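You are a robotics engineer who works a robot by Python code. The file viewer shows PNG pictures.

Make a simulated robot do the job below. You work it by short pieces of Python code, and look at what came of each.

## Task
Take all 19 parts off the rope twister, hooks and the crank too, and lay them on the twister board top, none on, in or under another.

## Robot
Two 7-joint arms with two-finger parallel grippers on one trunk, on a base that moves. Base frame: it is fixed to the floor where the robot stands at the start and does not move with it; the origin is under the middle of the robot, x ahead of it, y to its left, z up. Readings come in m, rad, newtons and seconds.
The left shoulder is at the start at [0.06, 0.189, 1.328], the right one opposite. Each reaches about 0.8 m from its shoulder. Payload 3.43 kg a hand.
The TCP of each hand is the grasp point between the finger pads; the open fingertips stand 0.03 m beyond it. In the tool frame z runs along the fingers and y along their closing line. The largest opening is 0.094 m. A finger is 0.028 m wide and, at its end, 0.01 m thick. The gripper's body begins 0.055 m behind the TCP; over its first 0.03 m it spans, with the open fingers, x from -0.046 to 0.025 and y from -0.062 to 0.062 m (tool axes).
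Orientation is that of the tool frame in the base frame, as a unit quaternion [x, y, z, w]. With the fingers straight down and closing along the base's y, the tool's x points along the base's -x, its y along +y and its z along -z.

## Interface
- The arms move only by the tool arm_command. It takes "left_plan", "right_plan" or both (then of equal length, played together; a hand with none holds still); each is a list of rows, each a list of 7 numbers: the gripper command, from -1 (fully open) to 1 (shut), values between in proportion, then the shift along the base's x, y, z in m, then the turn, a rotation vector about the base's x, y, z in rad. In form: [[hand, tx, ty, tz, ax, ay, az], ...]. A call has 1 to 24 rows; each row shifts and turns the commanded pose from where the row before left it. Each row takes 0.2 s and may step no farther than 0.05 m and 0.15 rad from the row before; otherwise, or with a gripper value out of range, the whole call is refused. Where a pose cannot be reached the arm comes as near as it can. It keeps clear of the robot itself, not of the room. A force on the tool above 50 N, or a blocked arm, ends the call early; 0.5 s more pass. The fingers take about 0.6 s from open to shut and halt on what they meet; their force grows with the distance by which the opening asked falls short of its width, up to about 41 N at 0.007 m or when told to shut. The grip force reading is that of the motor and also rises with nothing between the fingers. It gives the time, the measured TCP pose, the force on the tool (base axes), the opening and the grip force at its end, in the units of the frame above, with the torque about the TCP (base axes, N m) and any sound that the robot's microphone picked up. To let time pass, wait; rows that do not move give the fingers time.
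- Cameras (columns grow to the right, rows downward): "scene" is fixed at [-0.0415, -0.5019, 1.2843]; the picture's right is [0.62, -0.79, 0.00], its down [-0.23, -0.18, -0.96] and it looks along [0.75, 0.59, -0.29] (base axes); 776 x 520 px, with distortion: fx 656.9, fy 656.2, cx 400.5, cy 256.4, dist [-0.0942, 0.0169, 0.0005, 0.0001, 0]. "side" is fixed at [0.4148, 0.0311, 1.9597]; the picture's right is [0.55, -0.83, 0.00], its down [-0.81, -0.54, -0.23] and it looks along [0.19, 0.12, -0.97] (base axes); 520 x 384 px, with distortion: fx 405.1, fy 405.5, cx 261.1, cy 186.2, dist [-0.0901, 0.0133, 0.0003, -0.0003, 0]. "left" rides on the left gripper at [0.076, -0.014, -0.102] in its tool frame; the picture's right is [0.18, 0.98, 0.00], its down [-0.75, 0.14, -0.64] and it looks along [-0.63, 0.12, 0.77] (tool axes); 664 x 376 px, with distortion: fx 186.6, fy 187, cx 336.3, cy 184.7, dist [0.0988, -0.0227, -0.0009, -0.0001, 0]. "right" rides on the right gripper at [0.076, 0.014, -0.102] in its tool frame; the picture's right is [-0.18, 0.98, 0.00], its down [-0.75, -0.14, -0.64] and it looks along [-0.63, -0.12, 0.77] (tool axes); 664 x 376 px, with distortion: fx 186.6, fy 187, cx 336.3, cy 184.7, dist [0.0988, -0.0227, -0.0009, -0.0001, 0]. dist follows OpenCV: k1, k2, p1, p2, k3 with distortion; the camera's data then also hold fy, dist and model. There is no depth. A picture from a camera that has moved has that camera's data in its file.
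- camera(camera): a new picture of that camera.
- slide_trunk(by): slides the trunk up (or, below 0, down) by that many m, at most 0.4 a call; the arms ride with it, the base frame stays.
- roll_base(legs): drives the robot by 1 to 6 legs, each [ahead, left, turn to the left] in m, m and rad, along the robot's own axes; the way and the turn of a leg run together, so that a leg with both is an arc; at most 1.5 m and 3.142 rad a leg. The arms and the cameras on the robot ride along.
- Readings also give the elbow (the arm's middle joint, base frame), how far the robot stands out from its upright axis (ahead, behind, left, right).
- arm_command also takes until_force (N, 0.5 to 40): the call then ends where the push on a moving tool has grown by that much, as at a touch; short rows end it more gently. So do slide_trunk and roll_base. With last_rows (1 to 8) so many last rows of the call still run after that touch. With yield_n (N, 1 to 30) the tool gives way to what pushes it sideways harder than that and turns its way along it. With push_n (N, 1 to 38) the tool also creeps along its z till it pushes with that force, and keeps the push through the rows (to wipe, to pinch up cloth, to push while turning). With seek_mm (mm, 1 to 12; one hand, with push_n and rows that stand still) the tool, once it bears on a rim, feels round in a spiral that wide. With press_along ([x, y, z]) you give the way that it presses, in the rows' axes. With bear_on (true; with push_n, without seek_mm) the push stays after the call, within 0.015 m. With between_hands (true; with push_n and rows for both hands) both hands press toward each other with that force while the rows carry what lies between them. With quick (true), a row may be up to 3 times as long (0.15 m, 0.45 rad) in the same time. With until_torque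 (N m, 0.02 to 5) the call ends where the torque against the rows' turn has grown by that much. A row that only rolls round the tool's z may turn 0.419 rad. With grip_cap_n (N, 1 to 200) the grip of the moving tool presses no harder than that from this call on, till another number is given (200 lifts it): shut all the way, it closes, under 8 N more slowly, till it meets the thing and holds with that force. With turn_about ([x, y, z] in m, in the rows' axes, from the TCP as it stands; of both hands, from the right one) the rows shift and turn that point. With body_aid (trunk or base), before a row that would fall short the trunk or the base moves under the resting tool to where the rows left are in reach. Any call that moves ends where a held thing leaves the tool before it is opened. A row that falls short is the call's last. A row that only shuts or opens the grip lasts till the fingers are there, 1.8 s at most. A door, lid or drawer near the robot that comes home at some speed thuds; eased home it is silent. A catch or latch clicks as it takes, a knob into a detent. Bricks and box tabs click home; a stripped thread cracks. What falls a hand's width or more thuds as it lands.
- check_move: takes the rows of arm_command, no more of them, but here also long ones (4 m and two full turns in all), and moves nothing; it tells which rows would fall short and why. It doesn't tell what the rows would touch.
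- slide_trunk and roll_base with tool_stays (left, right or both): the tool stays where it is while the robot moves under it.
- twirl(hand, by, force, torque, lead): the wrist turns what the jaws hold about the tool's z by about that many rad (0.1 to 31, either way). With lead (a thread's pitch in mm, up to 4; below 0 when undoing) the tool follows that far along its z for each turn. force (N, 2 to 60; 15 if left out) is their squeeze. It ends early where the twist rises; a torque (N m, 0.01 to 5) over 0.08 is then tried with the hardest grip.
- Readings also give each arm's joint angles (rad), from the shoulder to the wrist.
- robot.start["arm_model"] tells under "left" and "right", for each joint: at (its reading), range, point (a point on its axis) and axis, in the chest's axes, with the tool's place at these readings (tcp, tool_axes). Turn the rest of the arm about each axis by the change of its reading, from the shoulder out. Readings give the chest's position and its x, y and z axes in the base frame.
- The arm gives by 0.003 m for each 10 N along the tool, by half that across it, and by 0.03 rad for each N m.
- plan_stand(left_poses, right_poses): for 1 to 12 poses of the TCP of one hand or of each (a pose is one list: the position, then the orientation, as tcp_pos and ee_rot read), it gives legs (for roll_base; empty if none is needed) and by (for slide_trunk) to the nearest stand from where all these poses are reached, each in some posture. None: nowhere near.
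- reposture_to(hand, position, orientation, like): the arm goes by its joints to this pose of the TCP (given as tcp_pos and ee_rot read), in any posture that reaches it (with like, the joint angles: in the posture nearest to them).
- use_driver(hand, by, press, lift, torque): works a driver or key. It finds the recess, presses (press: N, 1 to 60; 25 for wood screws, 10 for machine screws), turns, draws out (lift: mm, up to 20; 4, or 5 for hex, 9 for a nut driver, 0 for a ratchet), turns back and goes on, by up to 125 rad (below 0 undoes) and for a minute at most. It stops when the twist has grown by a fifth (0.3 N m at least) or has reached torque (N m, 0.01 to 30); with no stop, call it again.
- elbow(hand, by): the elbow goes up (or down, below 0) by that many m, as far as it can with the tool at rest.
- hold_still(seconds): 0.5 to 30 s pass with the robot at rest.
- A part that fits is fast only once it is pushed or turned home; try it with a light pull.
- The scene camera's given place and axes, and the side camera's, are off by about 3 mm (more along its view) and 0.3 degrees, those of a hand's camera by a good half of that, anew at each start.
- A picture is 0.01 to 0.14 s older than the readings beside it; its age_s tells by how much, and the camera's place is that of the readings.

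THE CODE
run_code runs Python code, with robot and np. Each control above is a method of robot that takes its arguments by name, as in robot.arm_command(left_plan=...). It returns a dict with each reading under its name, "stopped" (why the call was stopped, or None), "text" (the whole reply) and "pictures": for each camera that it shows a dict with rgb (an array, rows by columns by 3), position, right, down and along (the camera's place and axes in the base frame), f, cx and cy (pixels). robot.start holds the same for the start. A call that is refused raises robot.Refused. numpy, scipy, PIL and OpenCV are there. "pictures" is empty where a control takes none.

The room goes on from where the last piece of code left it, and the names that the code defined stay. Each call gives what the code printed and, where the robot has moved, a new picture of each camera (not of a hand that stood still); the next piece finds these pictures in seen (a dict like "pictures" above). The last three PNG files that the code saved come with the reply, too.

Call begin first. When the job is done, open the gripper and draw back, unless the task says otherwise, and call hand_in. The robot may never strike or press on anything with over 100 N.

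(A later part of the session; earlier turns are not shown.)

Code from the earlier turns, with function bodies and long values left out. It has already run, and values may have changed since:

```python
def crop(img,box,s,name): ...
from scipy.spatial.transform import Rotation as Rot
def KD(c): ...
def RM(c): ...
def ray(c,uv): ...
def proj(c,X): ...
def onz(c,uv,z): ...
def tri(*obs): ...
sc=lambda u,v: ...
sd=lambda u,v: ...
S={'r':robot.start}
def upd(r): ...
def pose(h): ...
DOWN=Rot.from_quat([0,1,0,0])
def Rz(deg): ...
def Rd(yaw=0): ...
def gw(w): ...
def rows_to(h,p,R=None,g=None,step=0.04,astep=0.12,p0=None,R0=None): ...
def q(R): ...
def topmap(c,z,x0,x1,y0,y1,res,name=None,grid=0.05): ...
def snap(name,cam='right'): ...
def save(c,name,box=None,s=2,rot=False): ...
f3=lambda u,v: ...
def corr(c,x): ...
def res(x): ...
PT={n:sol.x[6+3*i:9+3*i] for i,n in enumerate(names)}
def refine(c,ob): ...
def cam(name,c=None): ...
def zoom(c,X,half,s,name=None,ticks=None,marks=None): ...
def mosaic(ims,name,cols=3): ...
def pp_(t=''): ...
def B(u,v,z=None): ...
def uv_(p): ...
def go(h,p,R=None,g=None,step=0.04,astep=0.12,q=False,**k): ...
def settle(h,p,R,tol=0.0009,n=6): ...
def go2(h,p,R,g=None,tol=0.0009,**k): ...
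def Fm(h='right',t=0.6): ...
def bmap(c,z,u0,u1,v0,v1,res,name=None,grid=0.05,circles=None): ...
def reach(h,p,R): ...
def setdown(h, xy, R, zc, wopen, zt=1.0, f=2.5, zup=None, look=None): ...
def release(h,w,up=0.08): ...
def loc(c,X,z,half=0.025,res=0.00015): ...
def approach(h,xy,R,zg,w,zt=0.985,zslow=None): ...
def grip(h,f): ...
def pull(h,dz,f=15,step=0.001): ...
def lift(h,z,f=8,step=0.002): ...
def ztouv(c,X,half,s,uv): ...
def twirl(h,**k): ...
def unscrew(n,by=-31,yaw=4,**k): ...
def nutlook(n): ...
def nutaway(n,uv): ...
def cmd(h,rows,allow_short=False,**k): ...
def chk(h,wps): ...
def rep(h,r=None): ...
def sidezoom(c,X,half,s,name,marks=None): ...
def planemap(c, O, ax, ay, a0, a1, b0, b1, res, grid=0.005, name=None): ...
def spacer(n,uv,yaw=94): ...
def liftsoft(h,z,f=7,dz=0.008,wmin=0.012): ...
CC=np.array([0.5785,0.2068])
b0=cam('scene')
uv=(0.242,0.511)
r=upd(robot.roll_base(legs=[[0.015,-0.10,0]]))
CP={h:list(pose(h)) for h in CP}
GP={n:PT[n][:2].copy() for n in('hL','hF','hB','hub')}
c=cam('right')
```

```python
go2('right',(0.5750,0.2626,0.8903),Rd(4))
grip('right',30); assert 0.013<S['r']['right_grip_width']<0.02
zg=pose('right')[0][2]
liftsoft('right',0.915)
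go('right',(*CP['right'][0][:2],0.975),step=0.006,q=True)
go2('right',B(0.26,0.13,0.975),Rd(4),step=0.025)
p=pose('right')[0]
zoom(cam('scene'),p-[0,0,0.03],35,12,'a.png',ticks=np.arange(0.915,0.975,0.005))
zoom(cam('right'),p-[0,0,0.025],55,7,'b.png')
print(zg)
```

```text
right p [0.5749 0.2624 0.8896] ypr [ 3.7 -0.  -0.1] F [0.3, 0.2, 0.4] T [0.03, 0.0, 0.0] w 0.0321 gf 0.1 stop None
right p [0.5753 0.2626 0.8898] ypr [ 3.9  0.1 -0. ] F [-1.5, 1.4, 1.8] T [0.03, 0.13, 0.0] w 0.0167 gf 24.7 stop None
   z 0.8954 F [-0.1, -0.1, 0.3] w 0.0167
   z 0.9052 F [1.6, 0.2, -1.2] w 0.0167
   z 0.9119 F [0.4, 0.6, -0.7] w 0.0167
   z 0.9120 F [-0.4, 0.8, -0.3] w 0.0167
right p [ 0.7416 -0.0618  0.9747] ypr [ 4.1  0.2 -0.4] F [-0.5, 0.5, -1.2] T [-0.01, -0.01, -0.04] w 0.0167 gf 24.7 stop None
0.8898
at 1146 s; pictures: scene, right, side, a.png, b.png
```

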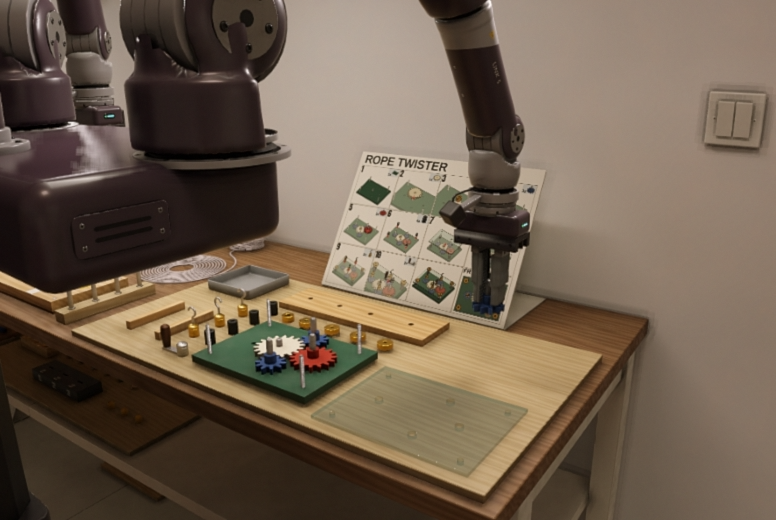

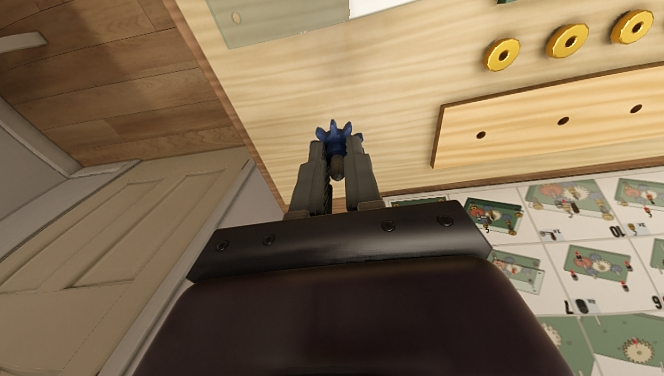

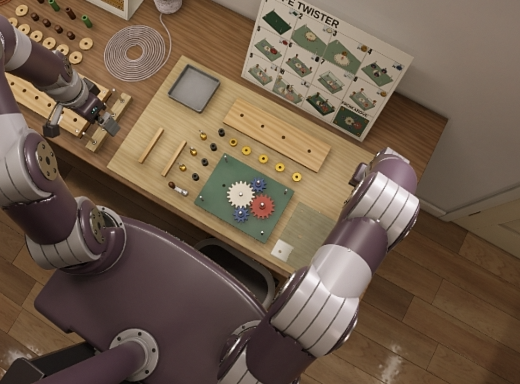

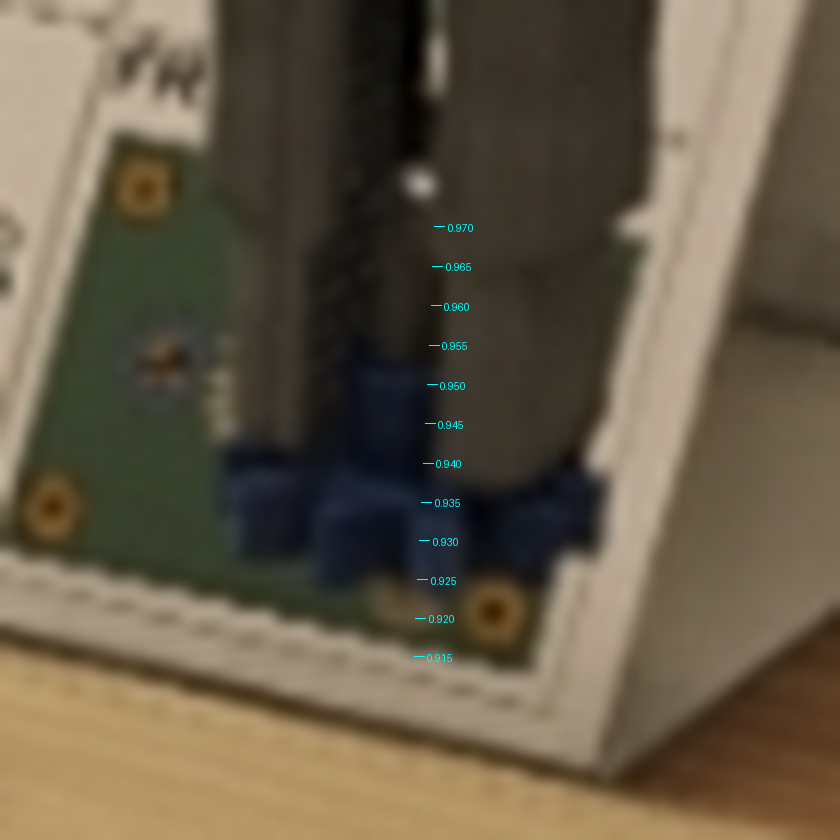

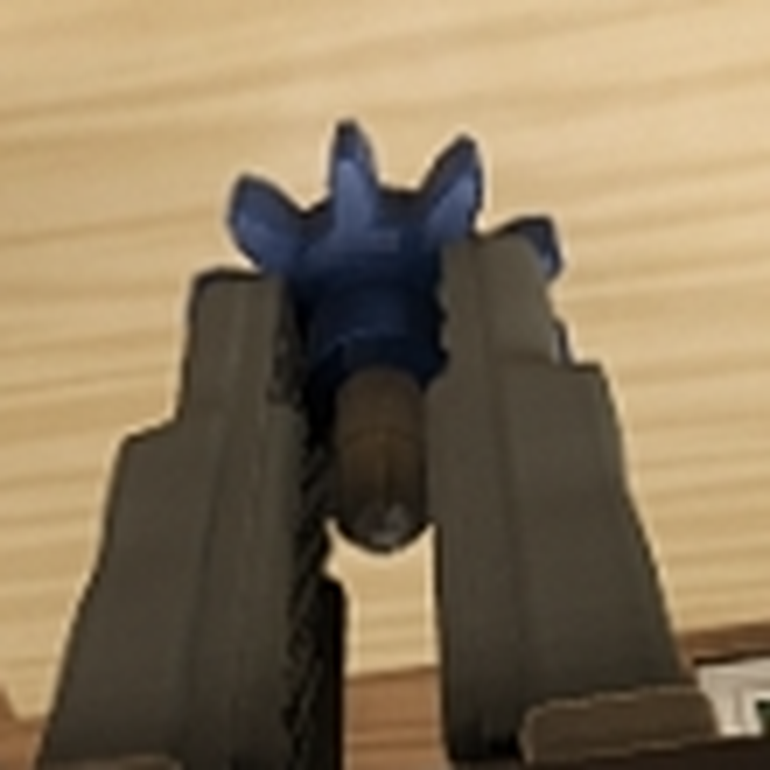

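```python
go2('right',B(0.26,0.13,0.893),Rd(4),step=0.01,tol=0.0015)
zoom(cam('scene'),pose('right')[0]-[0,0,0.035],35,12,'a.png')
r=cmd('right',[[1,0,0,-0.0007,0,0,0]]*24,until_force=2.5); rep('right')
zt_=pose('right')[0][2]; L=zt_-0.8315-(zg-0.8485); print('stub',L)
go('right',B(0.26,0.13,0.93),Rd(4),step=0.01)
def Rtilt(deg,yaw=4.1): return Rz(yaw)*Rot.from_euler('y',-deg,degrees=True)*DOWN
print(Rtilt(25).apply([0,0,1]))
for v in(0.05,0.125,0.2): print(chk('right',[(B(0.335,v,0.93),Rtilt(25)),(B(0.335,v,0.875),Rtilt(25))]))
```

```text
right p [ 0.7397 -0.0635  0.8927] ypr [ 4.   0.2 -0.1] F [0.4, 0.1, 0.1] T [0.01, -0.01, 0.0] w 0.0167 gf 24.4 stop None
right p [ 0.7402 -0.0624  0.8857] ypr [ 4.   0.1 -0.1] F [0.0, 0.4, -0.4] T [0.03, 0.01, -0.01] w 0.0167 gf 24.6 stop stopped in row 14 (right hand): the force on the tool changed by as much as was asked; the commanded pose now lies on the row's line, as far along as the tool got
stub 0.012900000000000023
right p [ 0.7398 -0.0646  0.9298] ypr [ 4.   0.1 -0.1] F [0.7, 1.0, -0.6] T [-0.01, 0.03, -0.04] w 0.0167 gf 24.2 stop None
[ 0.4215  0.0302 -0.9063]
every row is in reach
every row is in reach
every row is in reach
at 1152 s; pictures: scene, right, side, a.png
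```

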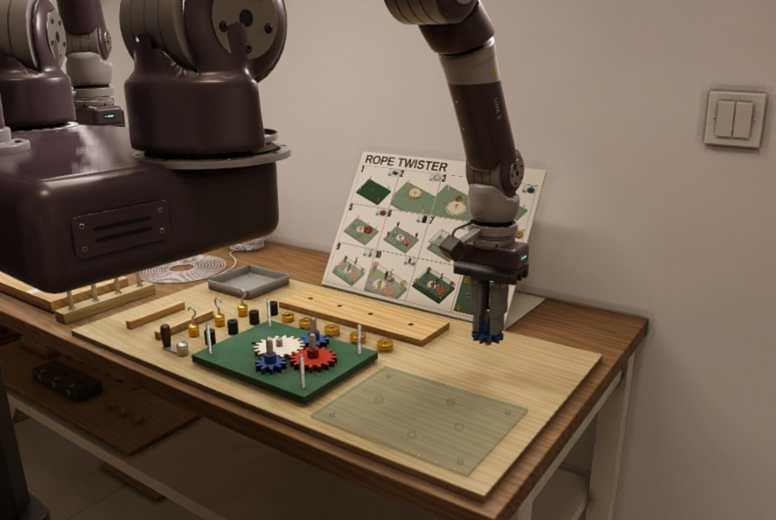

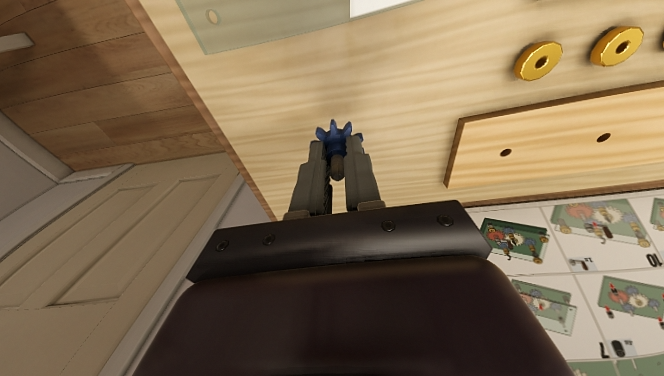

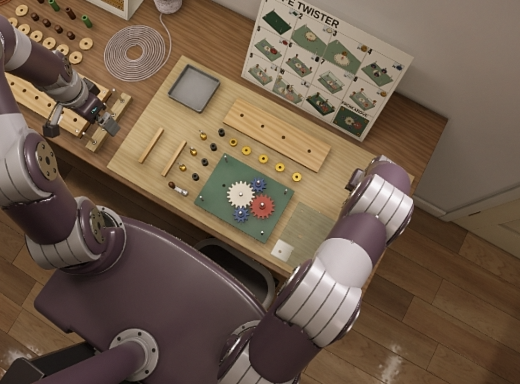

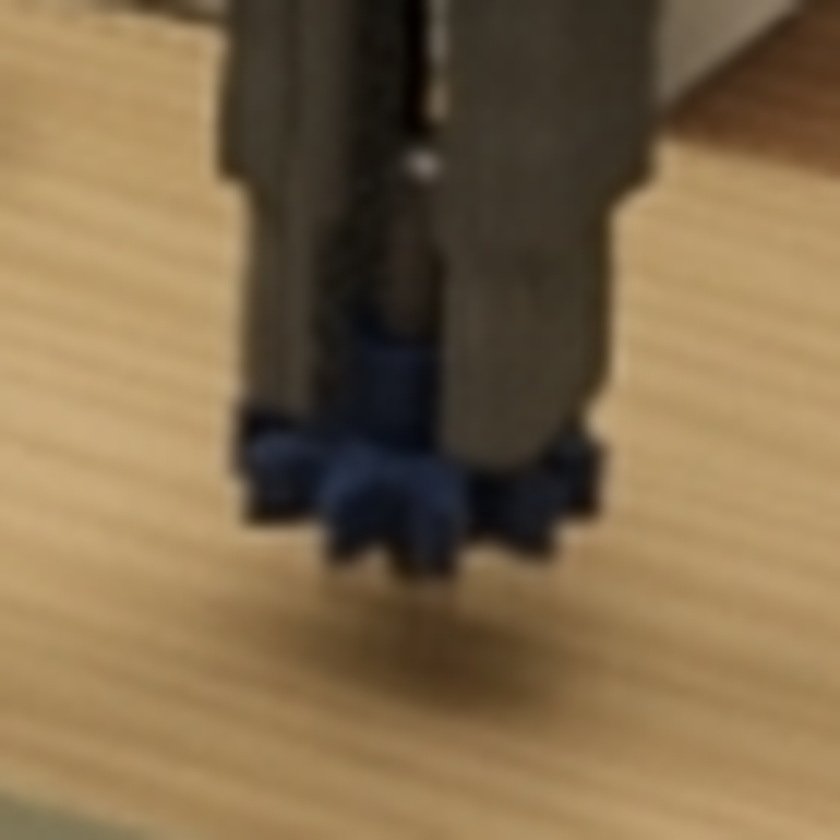

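```python
def laylean(uv,tilt,zc,w=0.028):
    h='right';R=Rtilt(tilt)
    r=go(h,B(*uv,max(0.95,CP[h][0][2])),R,step=0.02,astep=0.1,q=True); assert not r['stopped']
    r=go(h,B(*uv,zc+0.025),R,step=0.015,q=True); assert not r['stopped']
    r=go(h,B(*uv,zc+0.006),R,step=0.004,until_force=4,q=True); assert not r['stopped']
    r=cmd(h,[[1,0,0,-0.0006,0,0,0]]*20,until_force=2); rep(h); assert r['stopped']
    a=zoom(cam('scene'),B(uv[0]+0.015,uv[1],0.86),45,7)
    w0=S['r']['right_grip_width']
    cmd(h,[[gw(w0+0.004),0,0,0,0,0,0]]*3+[[gw(w),0,0,0,0,0,0]]*3)
    b=zoom(cam('right'),B(uv[0]+0.015,uv[1],0.86),45,7)
    back=-R.apply([0,0,1])
    go(h,CP[h][0]+0.045*back,step=0.004,q=True)
    go(h,CP[h][0]+[0,0,0.05],step=0.02)
    c=zoom(cam('scene'),B(uv[0]+0.015,uv[1],0.86),45,7); d=zoom(cam('right'),B(uv[0]+0.015,uv[1],0.85),45,7)
    mosaic([a,b,c,d],'a.png',cols=2)
laylean((0.335,0.05),31,0.879)
```

```text
right p [ 0.8198 -0.1384  0.8807] ypr [  4.6 -31.    2.3] F [-0.5, -1.1, 0.6] T [-0.02, 0.03, -0.01] w 0.0167 gf 24.5 stop stopped in row 8 (right hand): the force on the tool changed by as much as was asked; the commanded pose now lies on the row's line, as far along as the tool got
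right p [ 0.797  -0.1391  0.9687] ypr [  5.1 -30.9   2.6] F [0.4, 0.2, -0.3] T [-0.02, -0.01, 0.01] w 0.0284 gf 0.0 stop None
at 1164 s; pictures: scene, right, side, a.png
```

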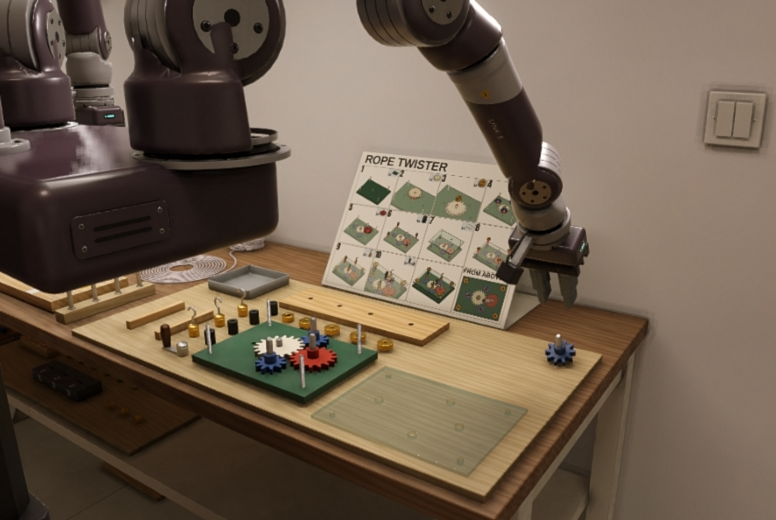

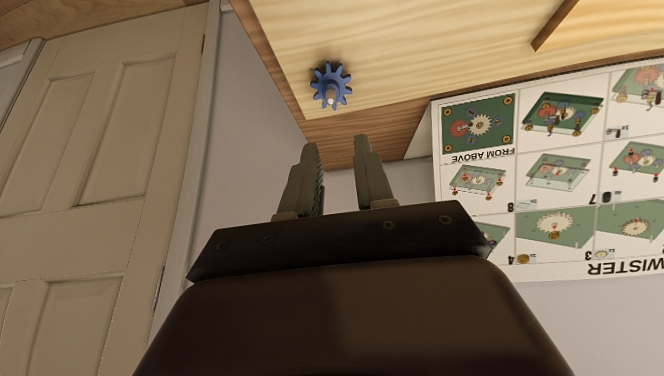

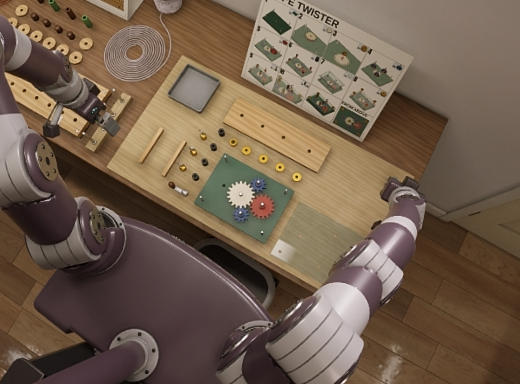

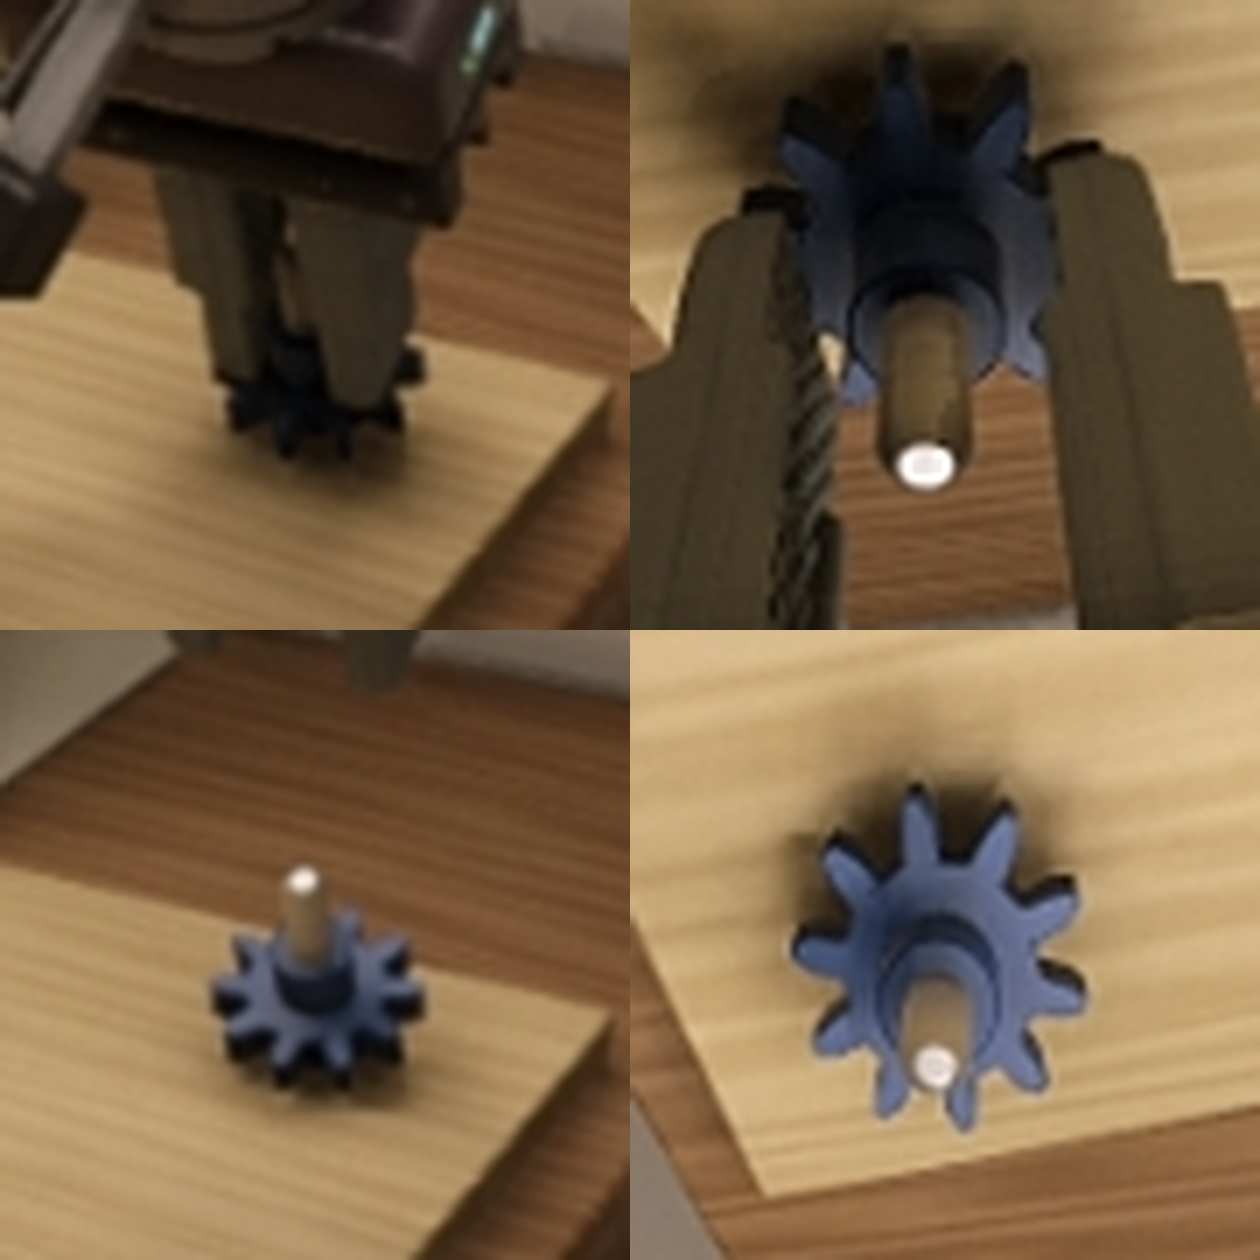

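```python
def takegear(n):
    r=go('right',B(0.25,0.2,0.975),Rd(4),step=0.025,q=True)
    approach('right',GP[n],Rd(4),0.8905,0.032,zt=0.965,zslow=0.94)
    a=zoom(cam('right'),[*GP[n],0.868],55,6)
    grip('right',30); assert 0.013<S['r']['right_grip_width']<0.02
    liftsoft('right',0.914)
    go('right',(*CP['right'][0][:2],0.975),step=0.006,q=True)
    mosaic([a,zoom(cam('scene'),[*GP[n],0.89],66,5)],'b.png')
    assert 0.013<S['r']['right_grip_width']<0.02
    go('right',B(0.26,0.16,0.975),Rd(4),step=0.025,q=True)
takegear('hB')
laylean((0.335,0.125),31,0.880)
```

```text
right p [0.6277 0.1823 0.8906] ypr [ 4.   0.1 -0. ] F [0.2, 0.0, 0.0] T [-0.01, 0.02, -0.01] w 0.0325 gf 0.1 stop None
right p [0.6279 0.1825 0.8911] ypr [ 4.  -0.  -0.1] F [-0.4, -1.2, 2.5] T [0.0, -0.02, 0.0] w 0.0165 gf 24.6 stop None
   z 0.8989 F [-2.0, -0.3, 0.2] w 0.0165
   z 0.9047 F [-0.8, -0.1, -0.3] w 0.0165
   z 0.9131 F [-0.3, 0.4, -1.6] w 0.0165
right p [ 0.8146 -0.0616  0.88  ] ypr [  4.8 -30.8   2.9] F [-0.5, 0.7, 0.2] T [0.01, 0.0, 0.02] w 0.0165 gf 24.6 stop stopped in row 12 (right hand): the force on the tool changed by as much as was asked; the commanded pose now lies on the row's line, as far along as the tool got
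right p [ 0.7925 -0.0627  0.9692] ypr [  5.  -31.1   2.8] F [-0.1, -0.4, -0.6] T [0.02, -0.02, 0.01] w 0.0287 gf 0.1 stop None
at 1199 s; pictures: scene, right, side, b.png, a.png
```

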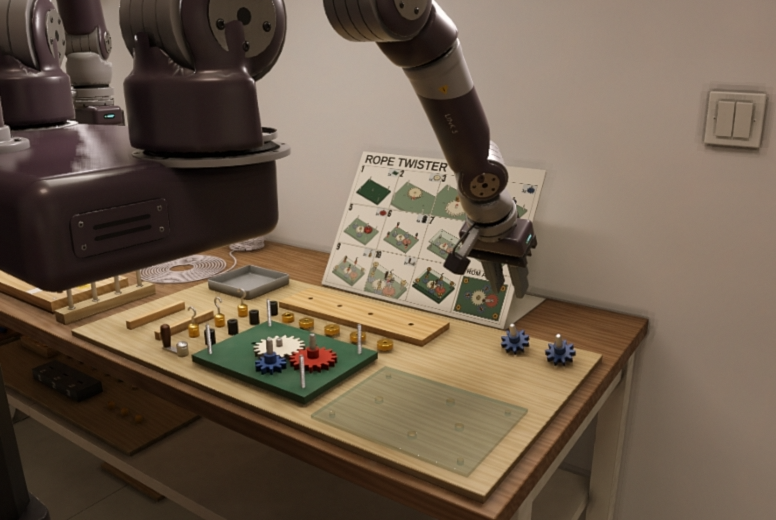

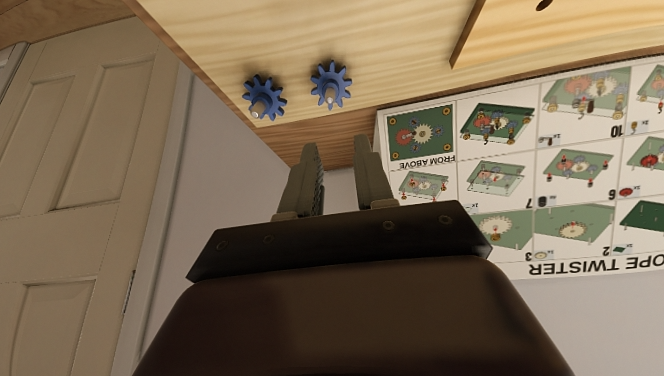

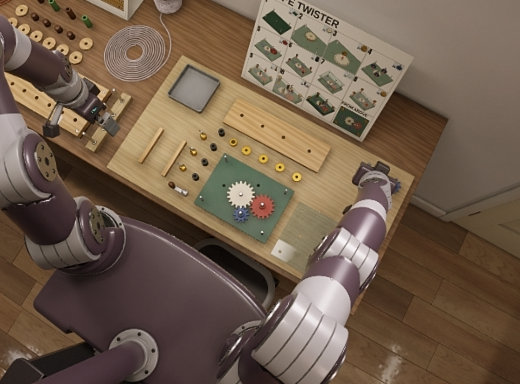

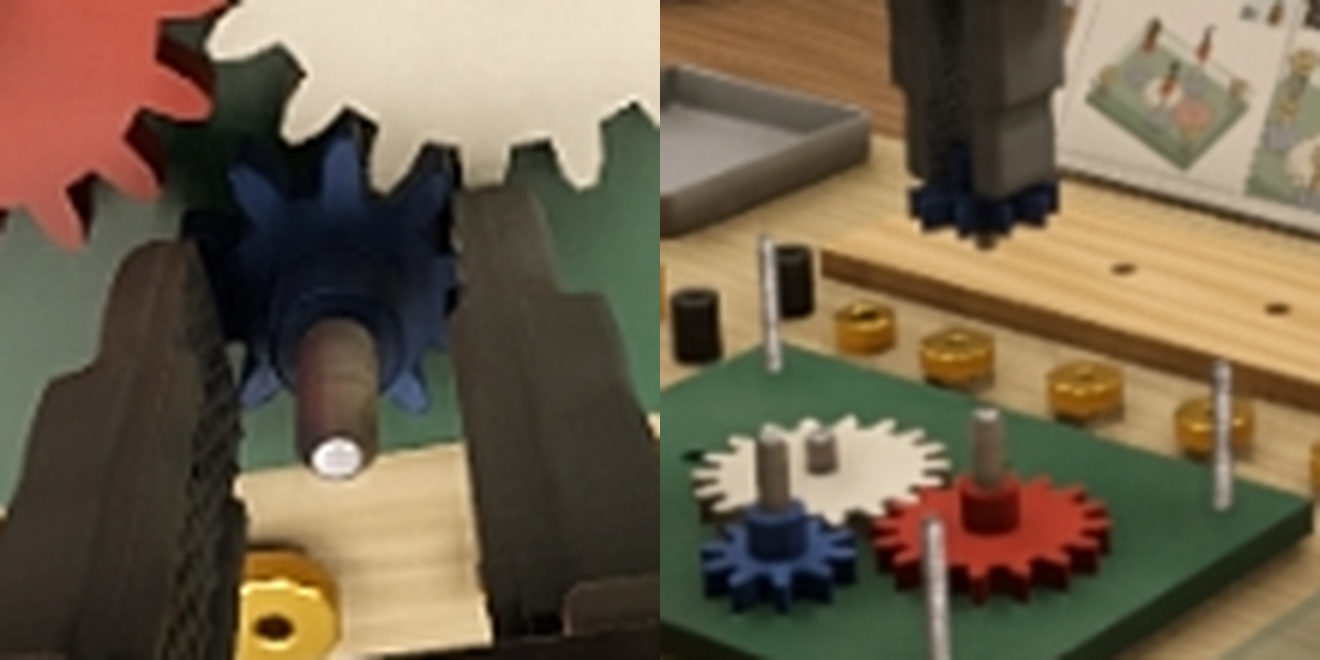

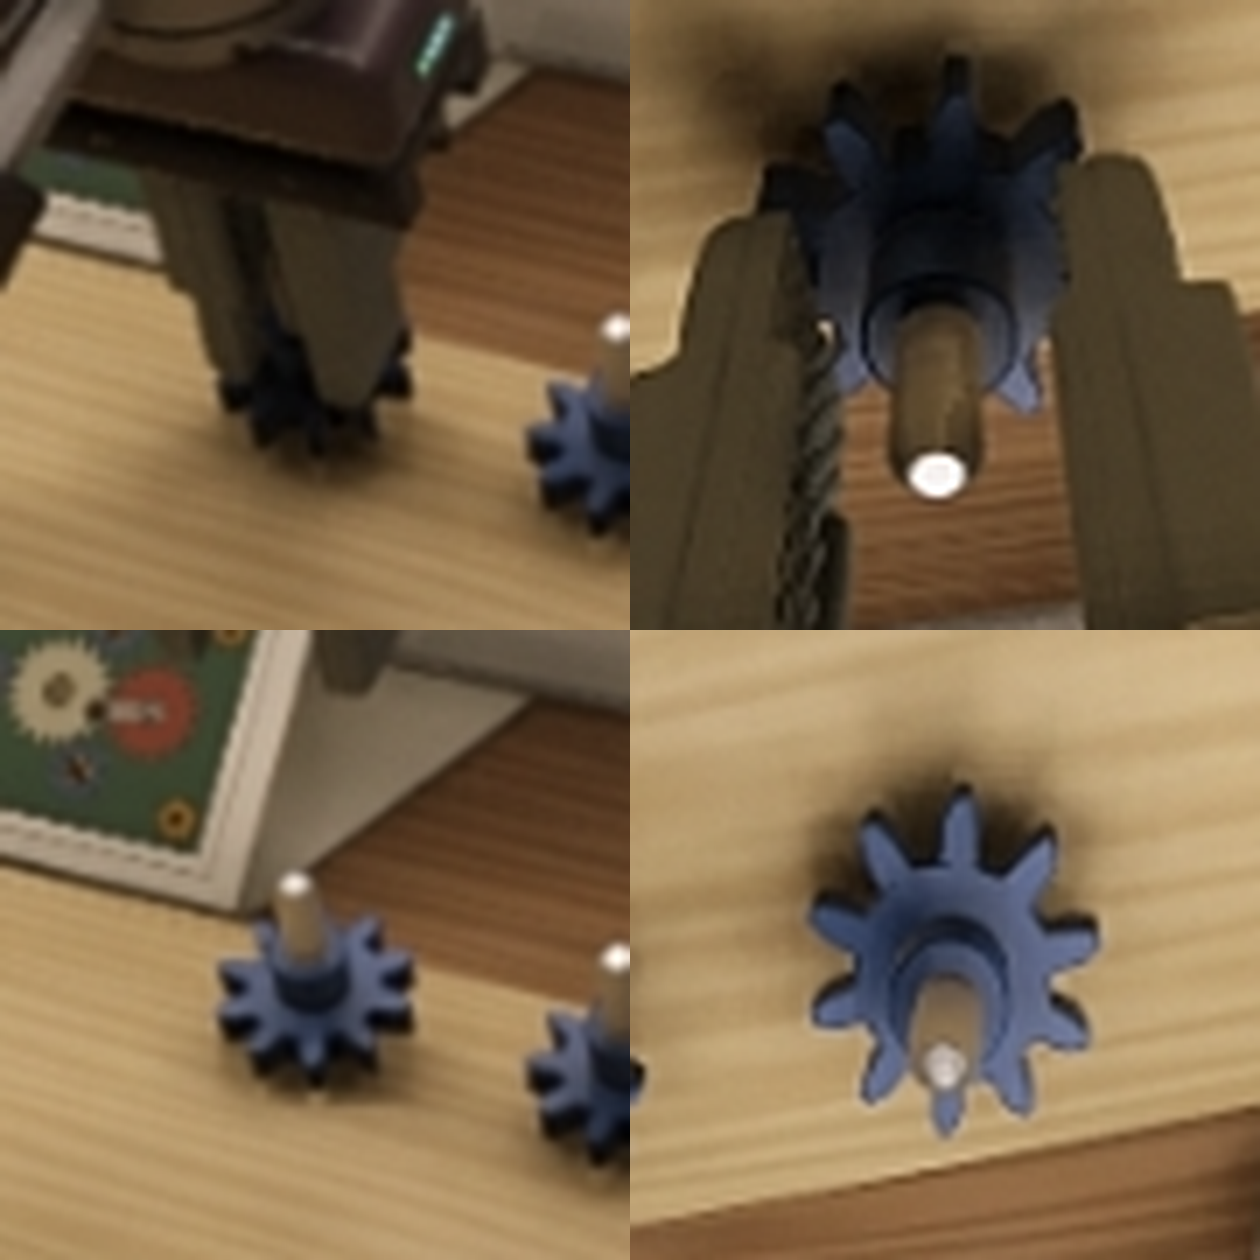

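```python
takegear('hF')
laylean((0.335,0.20),31,0.880)
```

```text
right p [0.5323 0.1759 0.8903] ypr [ 3.8 -0.1  0.2] F [-0.3, 0.0, 0.0] T [-0.01, -0.01, -0.02] w 0.0317 gf 0.0 stop None
right p [0.5326 0.1759 0.8905] ypr [ 4.1 -0.  -0.1] F [0.7, -0.7, 2.3] T [-0.06, -0.06, 0.0] w 0.0163 gf 25.1 stop None
   z 0.8967 F [0.2, 0.3, -1.0] w 0.0163
   z 0.9061 F [-0.7, 0.2, -0.5] w 0.0163
   z 0.9140 F [-0.2, 0.0, -0.5] w 0.0163
right p [0.8086 0.0124 0.8816] ypr [  4.7 -31.    2.4] F [1.4, 1.1, -0.2] T [-0.01, 0.0, 0.01] w 0.0163 gf 25.0 stop stopped in row 10 (right hand): the force on the tool changed by as much as was asked; the commanded pose now lies on the row's line, as far along as the tool got
right p [0.7856 0.0109 0.9694] ypr [  4.8 -30.9   2.3] F [0.0, -0.4, -0.8] T [-0.01, -0.04, -0.01] w 0.0284 gf 0.0 stop None
at 1231 s; pictures: scene, right, side, b.png, a.png
```

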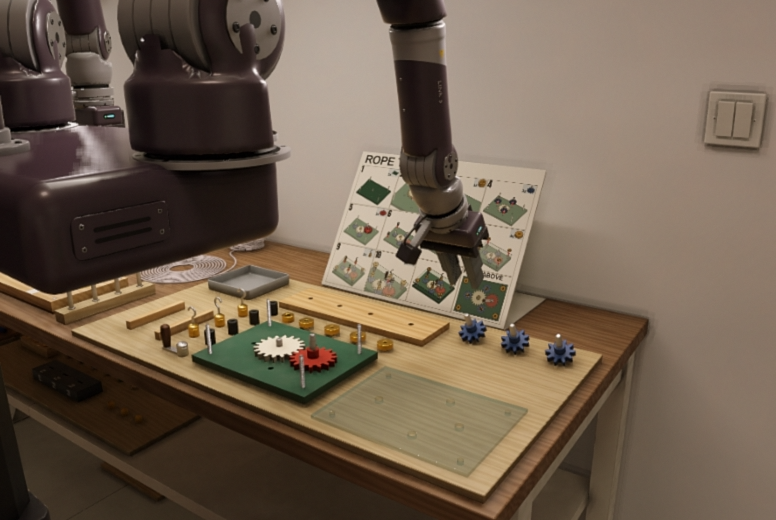

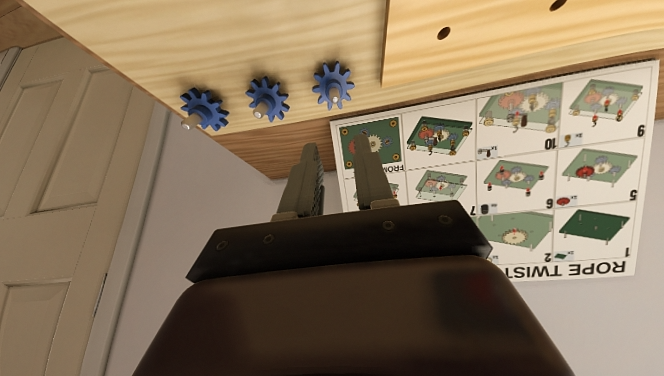

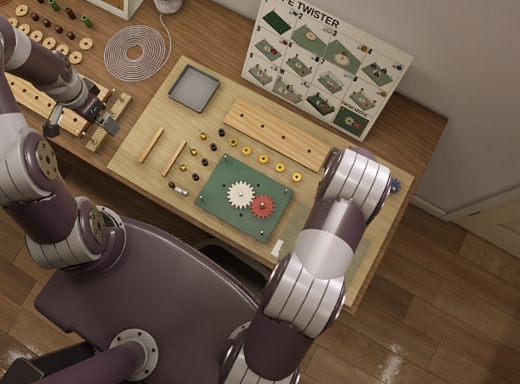

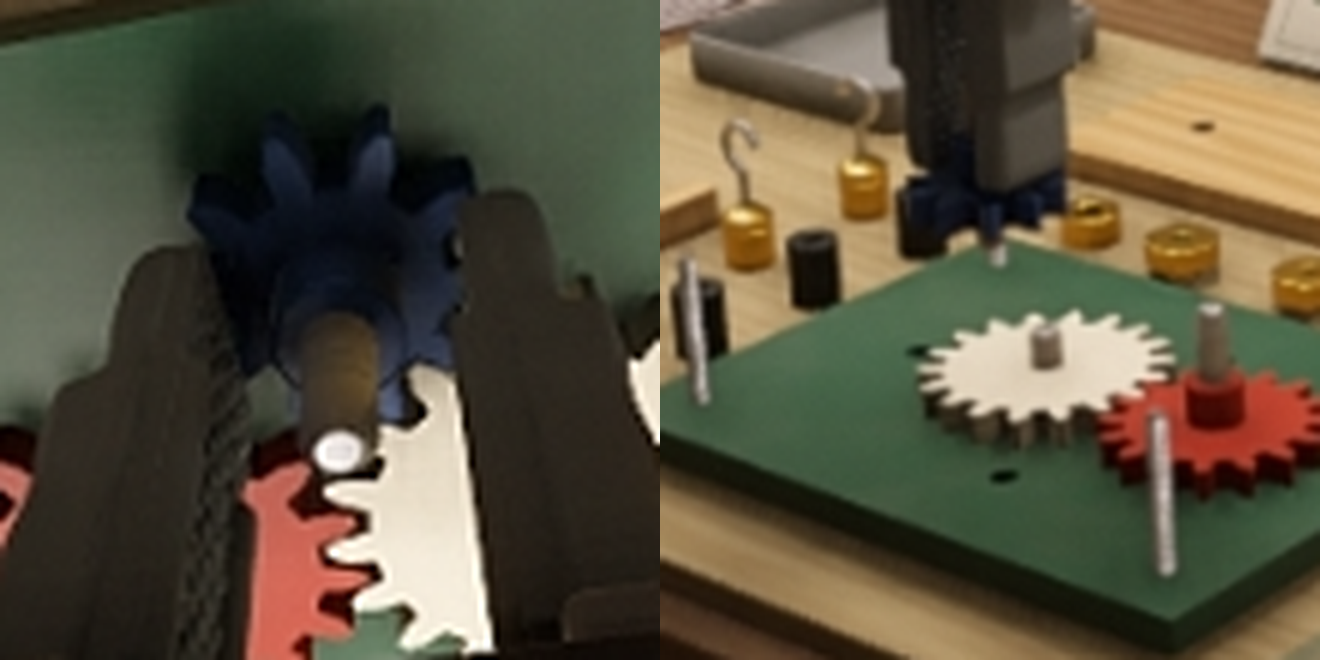

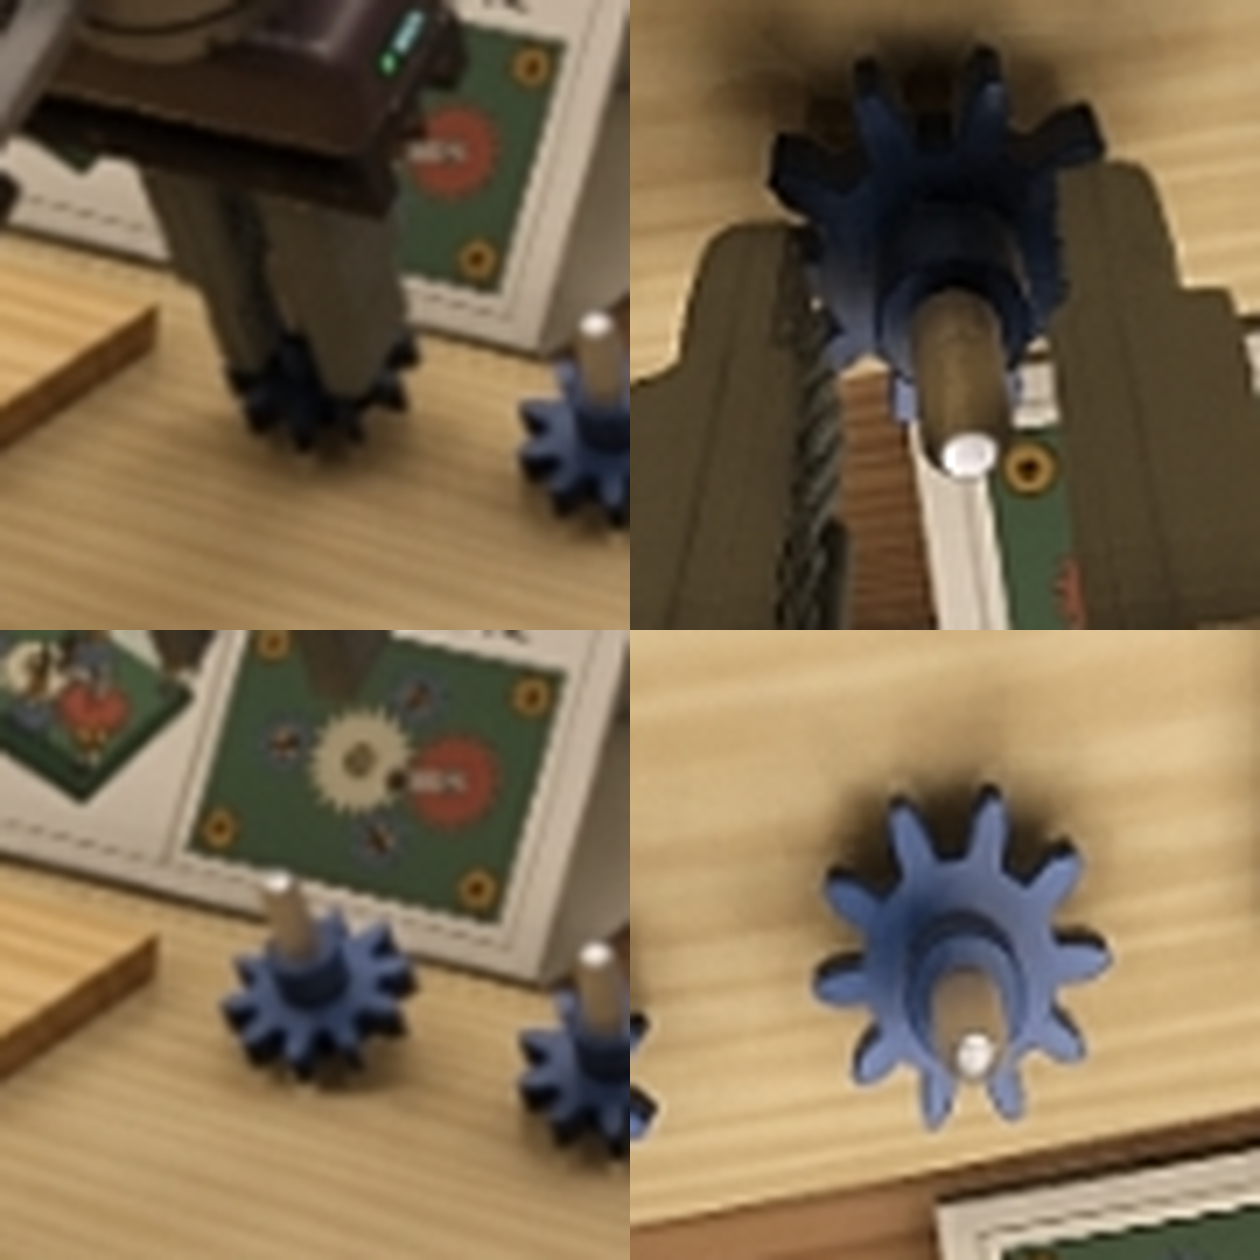

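```python
takegear('hub')
laylean((0.24,0.07),20,0.8845)
```

```text
right p [0.5825 0.1402 0.8914] ypr [ 3.7 -0.2  0.1] F [-0.3, -0.3, 0.6] T [0.02, 0.03, 0.0] w 0.0323 gf 0.1 stop None
right p [0.5826 0.14   0.8912] ypr [ 4.  0. -0.] F [-0.2, -1.0, 0.1] T [-0.05, 0.03, 0.04] w 0.0167 gf 24.7 stop None
   z 0.8986 F [0.0, -1.8, -0.7] w 0.0167
   z 0.9053 F [-0.1, 0.8, -0.2] w 0.0167
   z 0.9138 F [-0.1, 0.1, -0.9] w 0.0167
right p [ 0.727  -0.1249  0.8841] ypr [  4.2 -19.8   1.7] F [0.0, 0.4, 0.1] T [0.01, 0.01, -0.02] w 0.0167 gf 24.2 stop stopped in row 13 (right hand): the force on the tool changed by as much as was asked; the commanded pose now lies on the row's line, as far along as the tool got
right p [ 0.7093 -0.1265  0.9761] ypr [  4.8 -20.1   2. ] F [0.1, -0.6, -0.1] T [0.02, 0.02, -0.01] w 0.0275 gf 0.0 stop None
at 1267 s; pictures: scene, right, side, b.png, a.png
```

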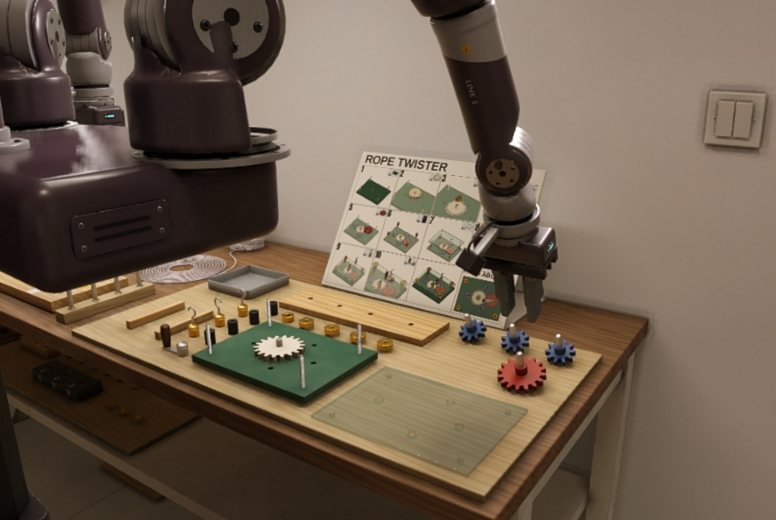

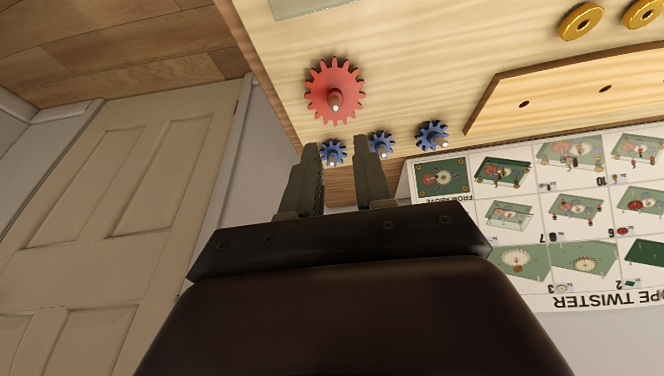

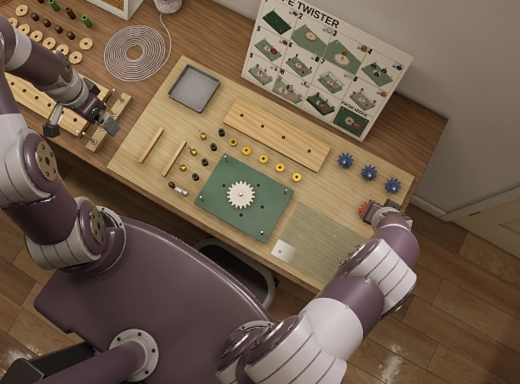

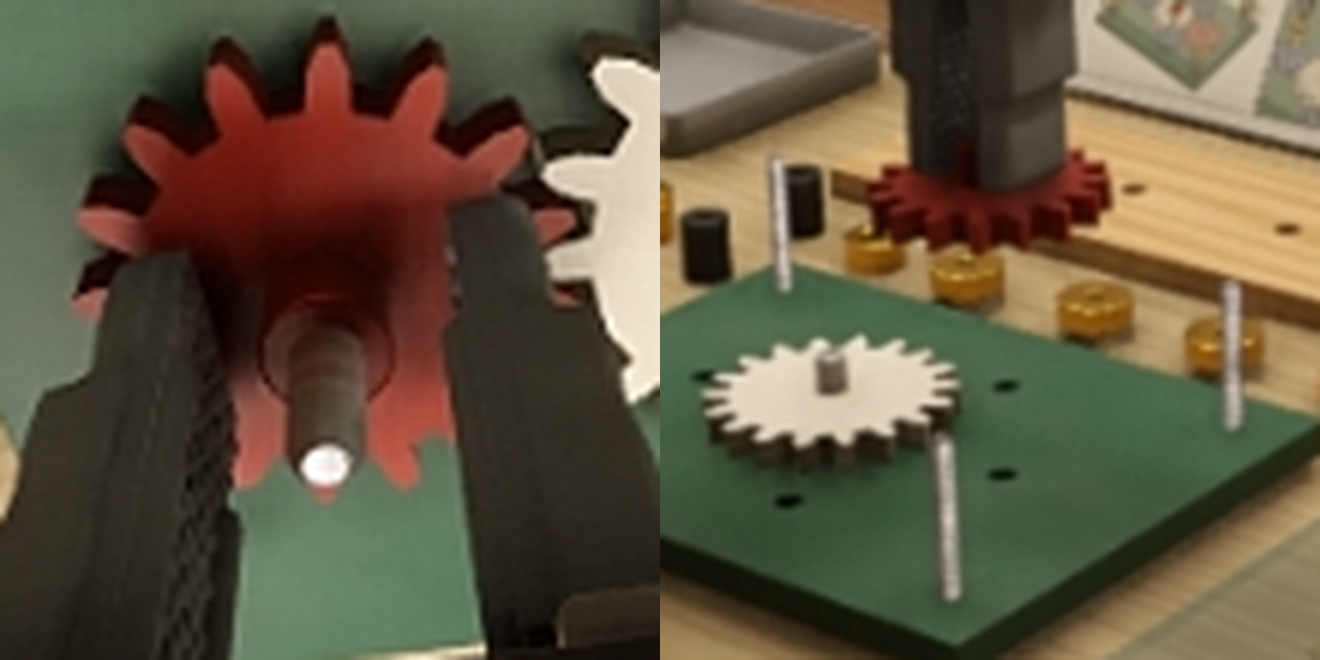

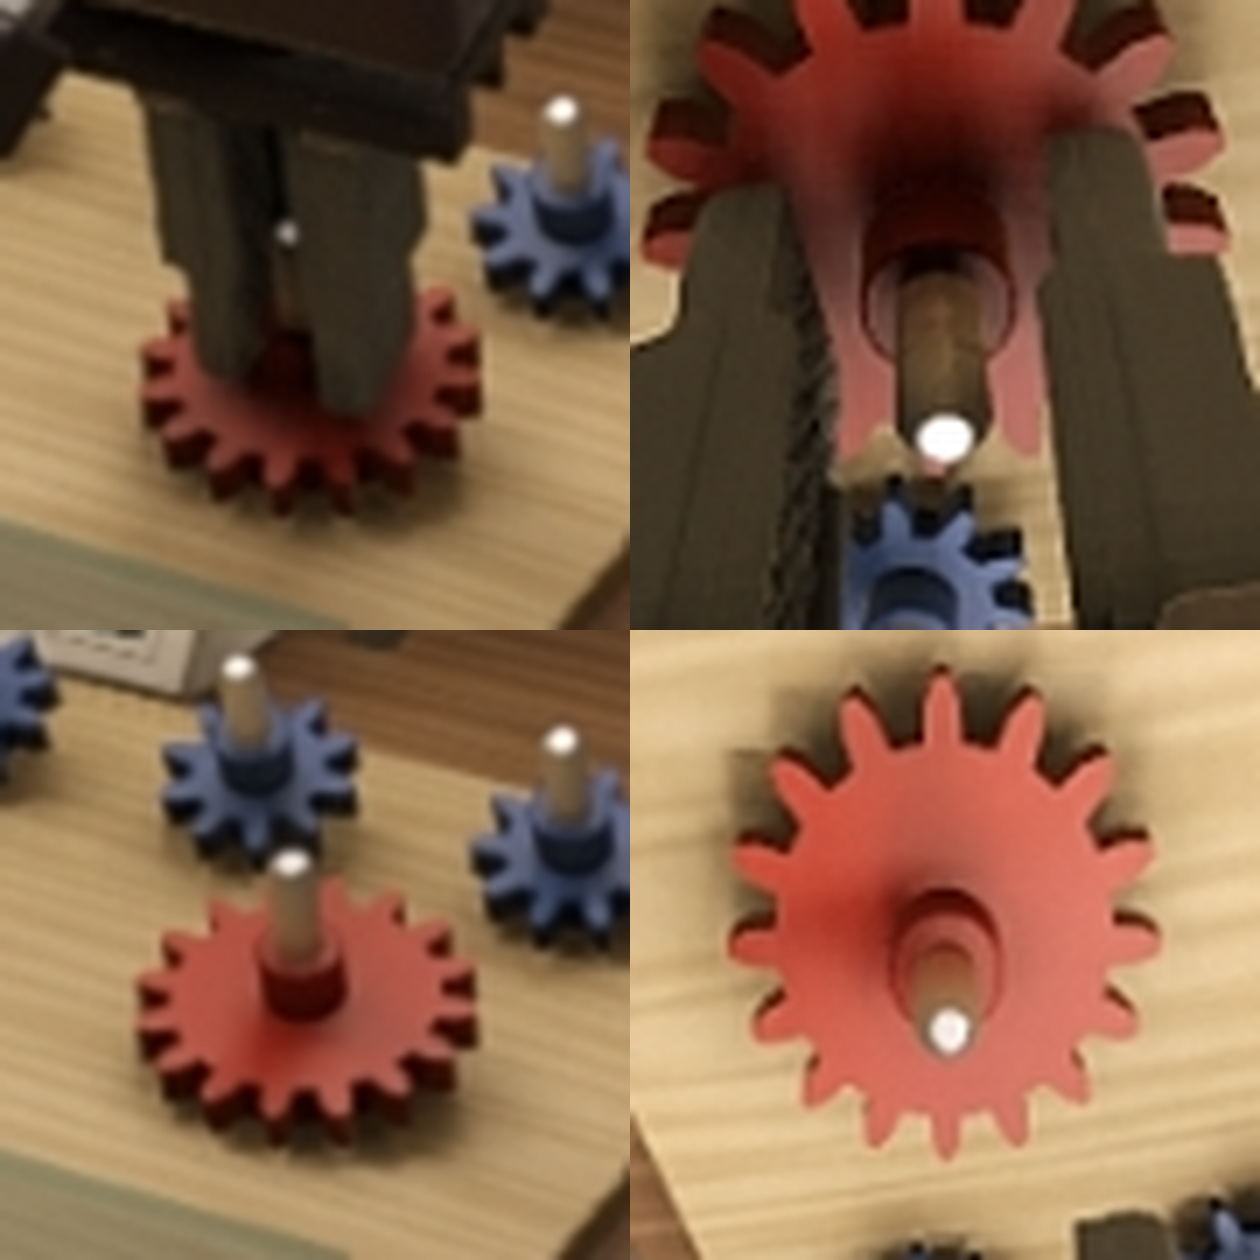

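```python
go('right',B(0.2,0.2,0.985),Rd(4),g=-1,step=0.025,q=True)
go2('right',(*CC,0.95),Rd(4),step=0.025)
c=cam('right')
bmap(c,0.857,0.06,0.175,0.35,0.47,0.00014,'a.png',grid=0.01,circles=[(*uv_(CC),0.039)])
```

```text
right p [0.5785 0.2075 0.9492] ypr [ 4.  -0.2 -0.5] F [0.4, -1.0, -0.2] T [0.02, 0.01, 0.0] w 0.0939 gf 0.1 stop None
at 1272 s; pictures: scene, right, side, a.png
```

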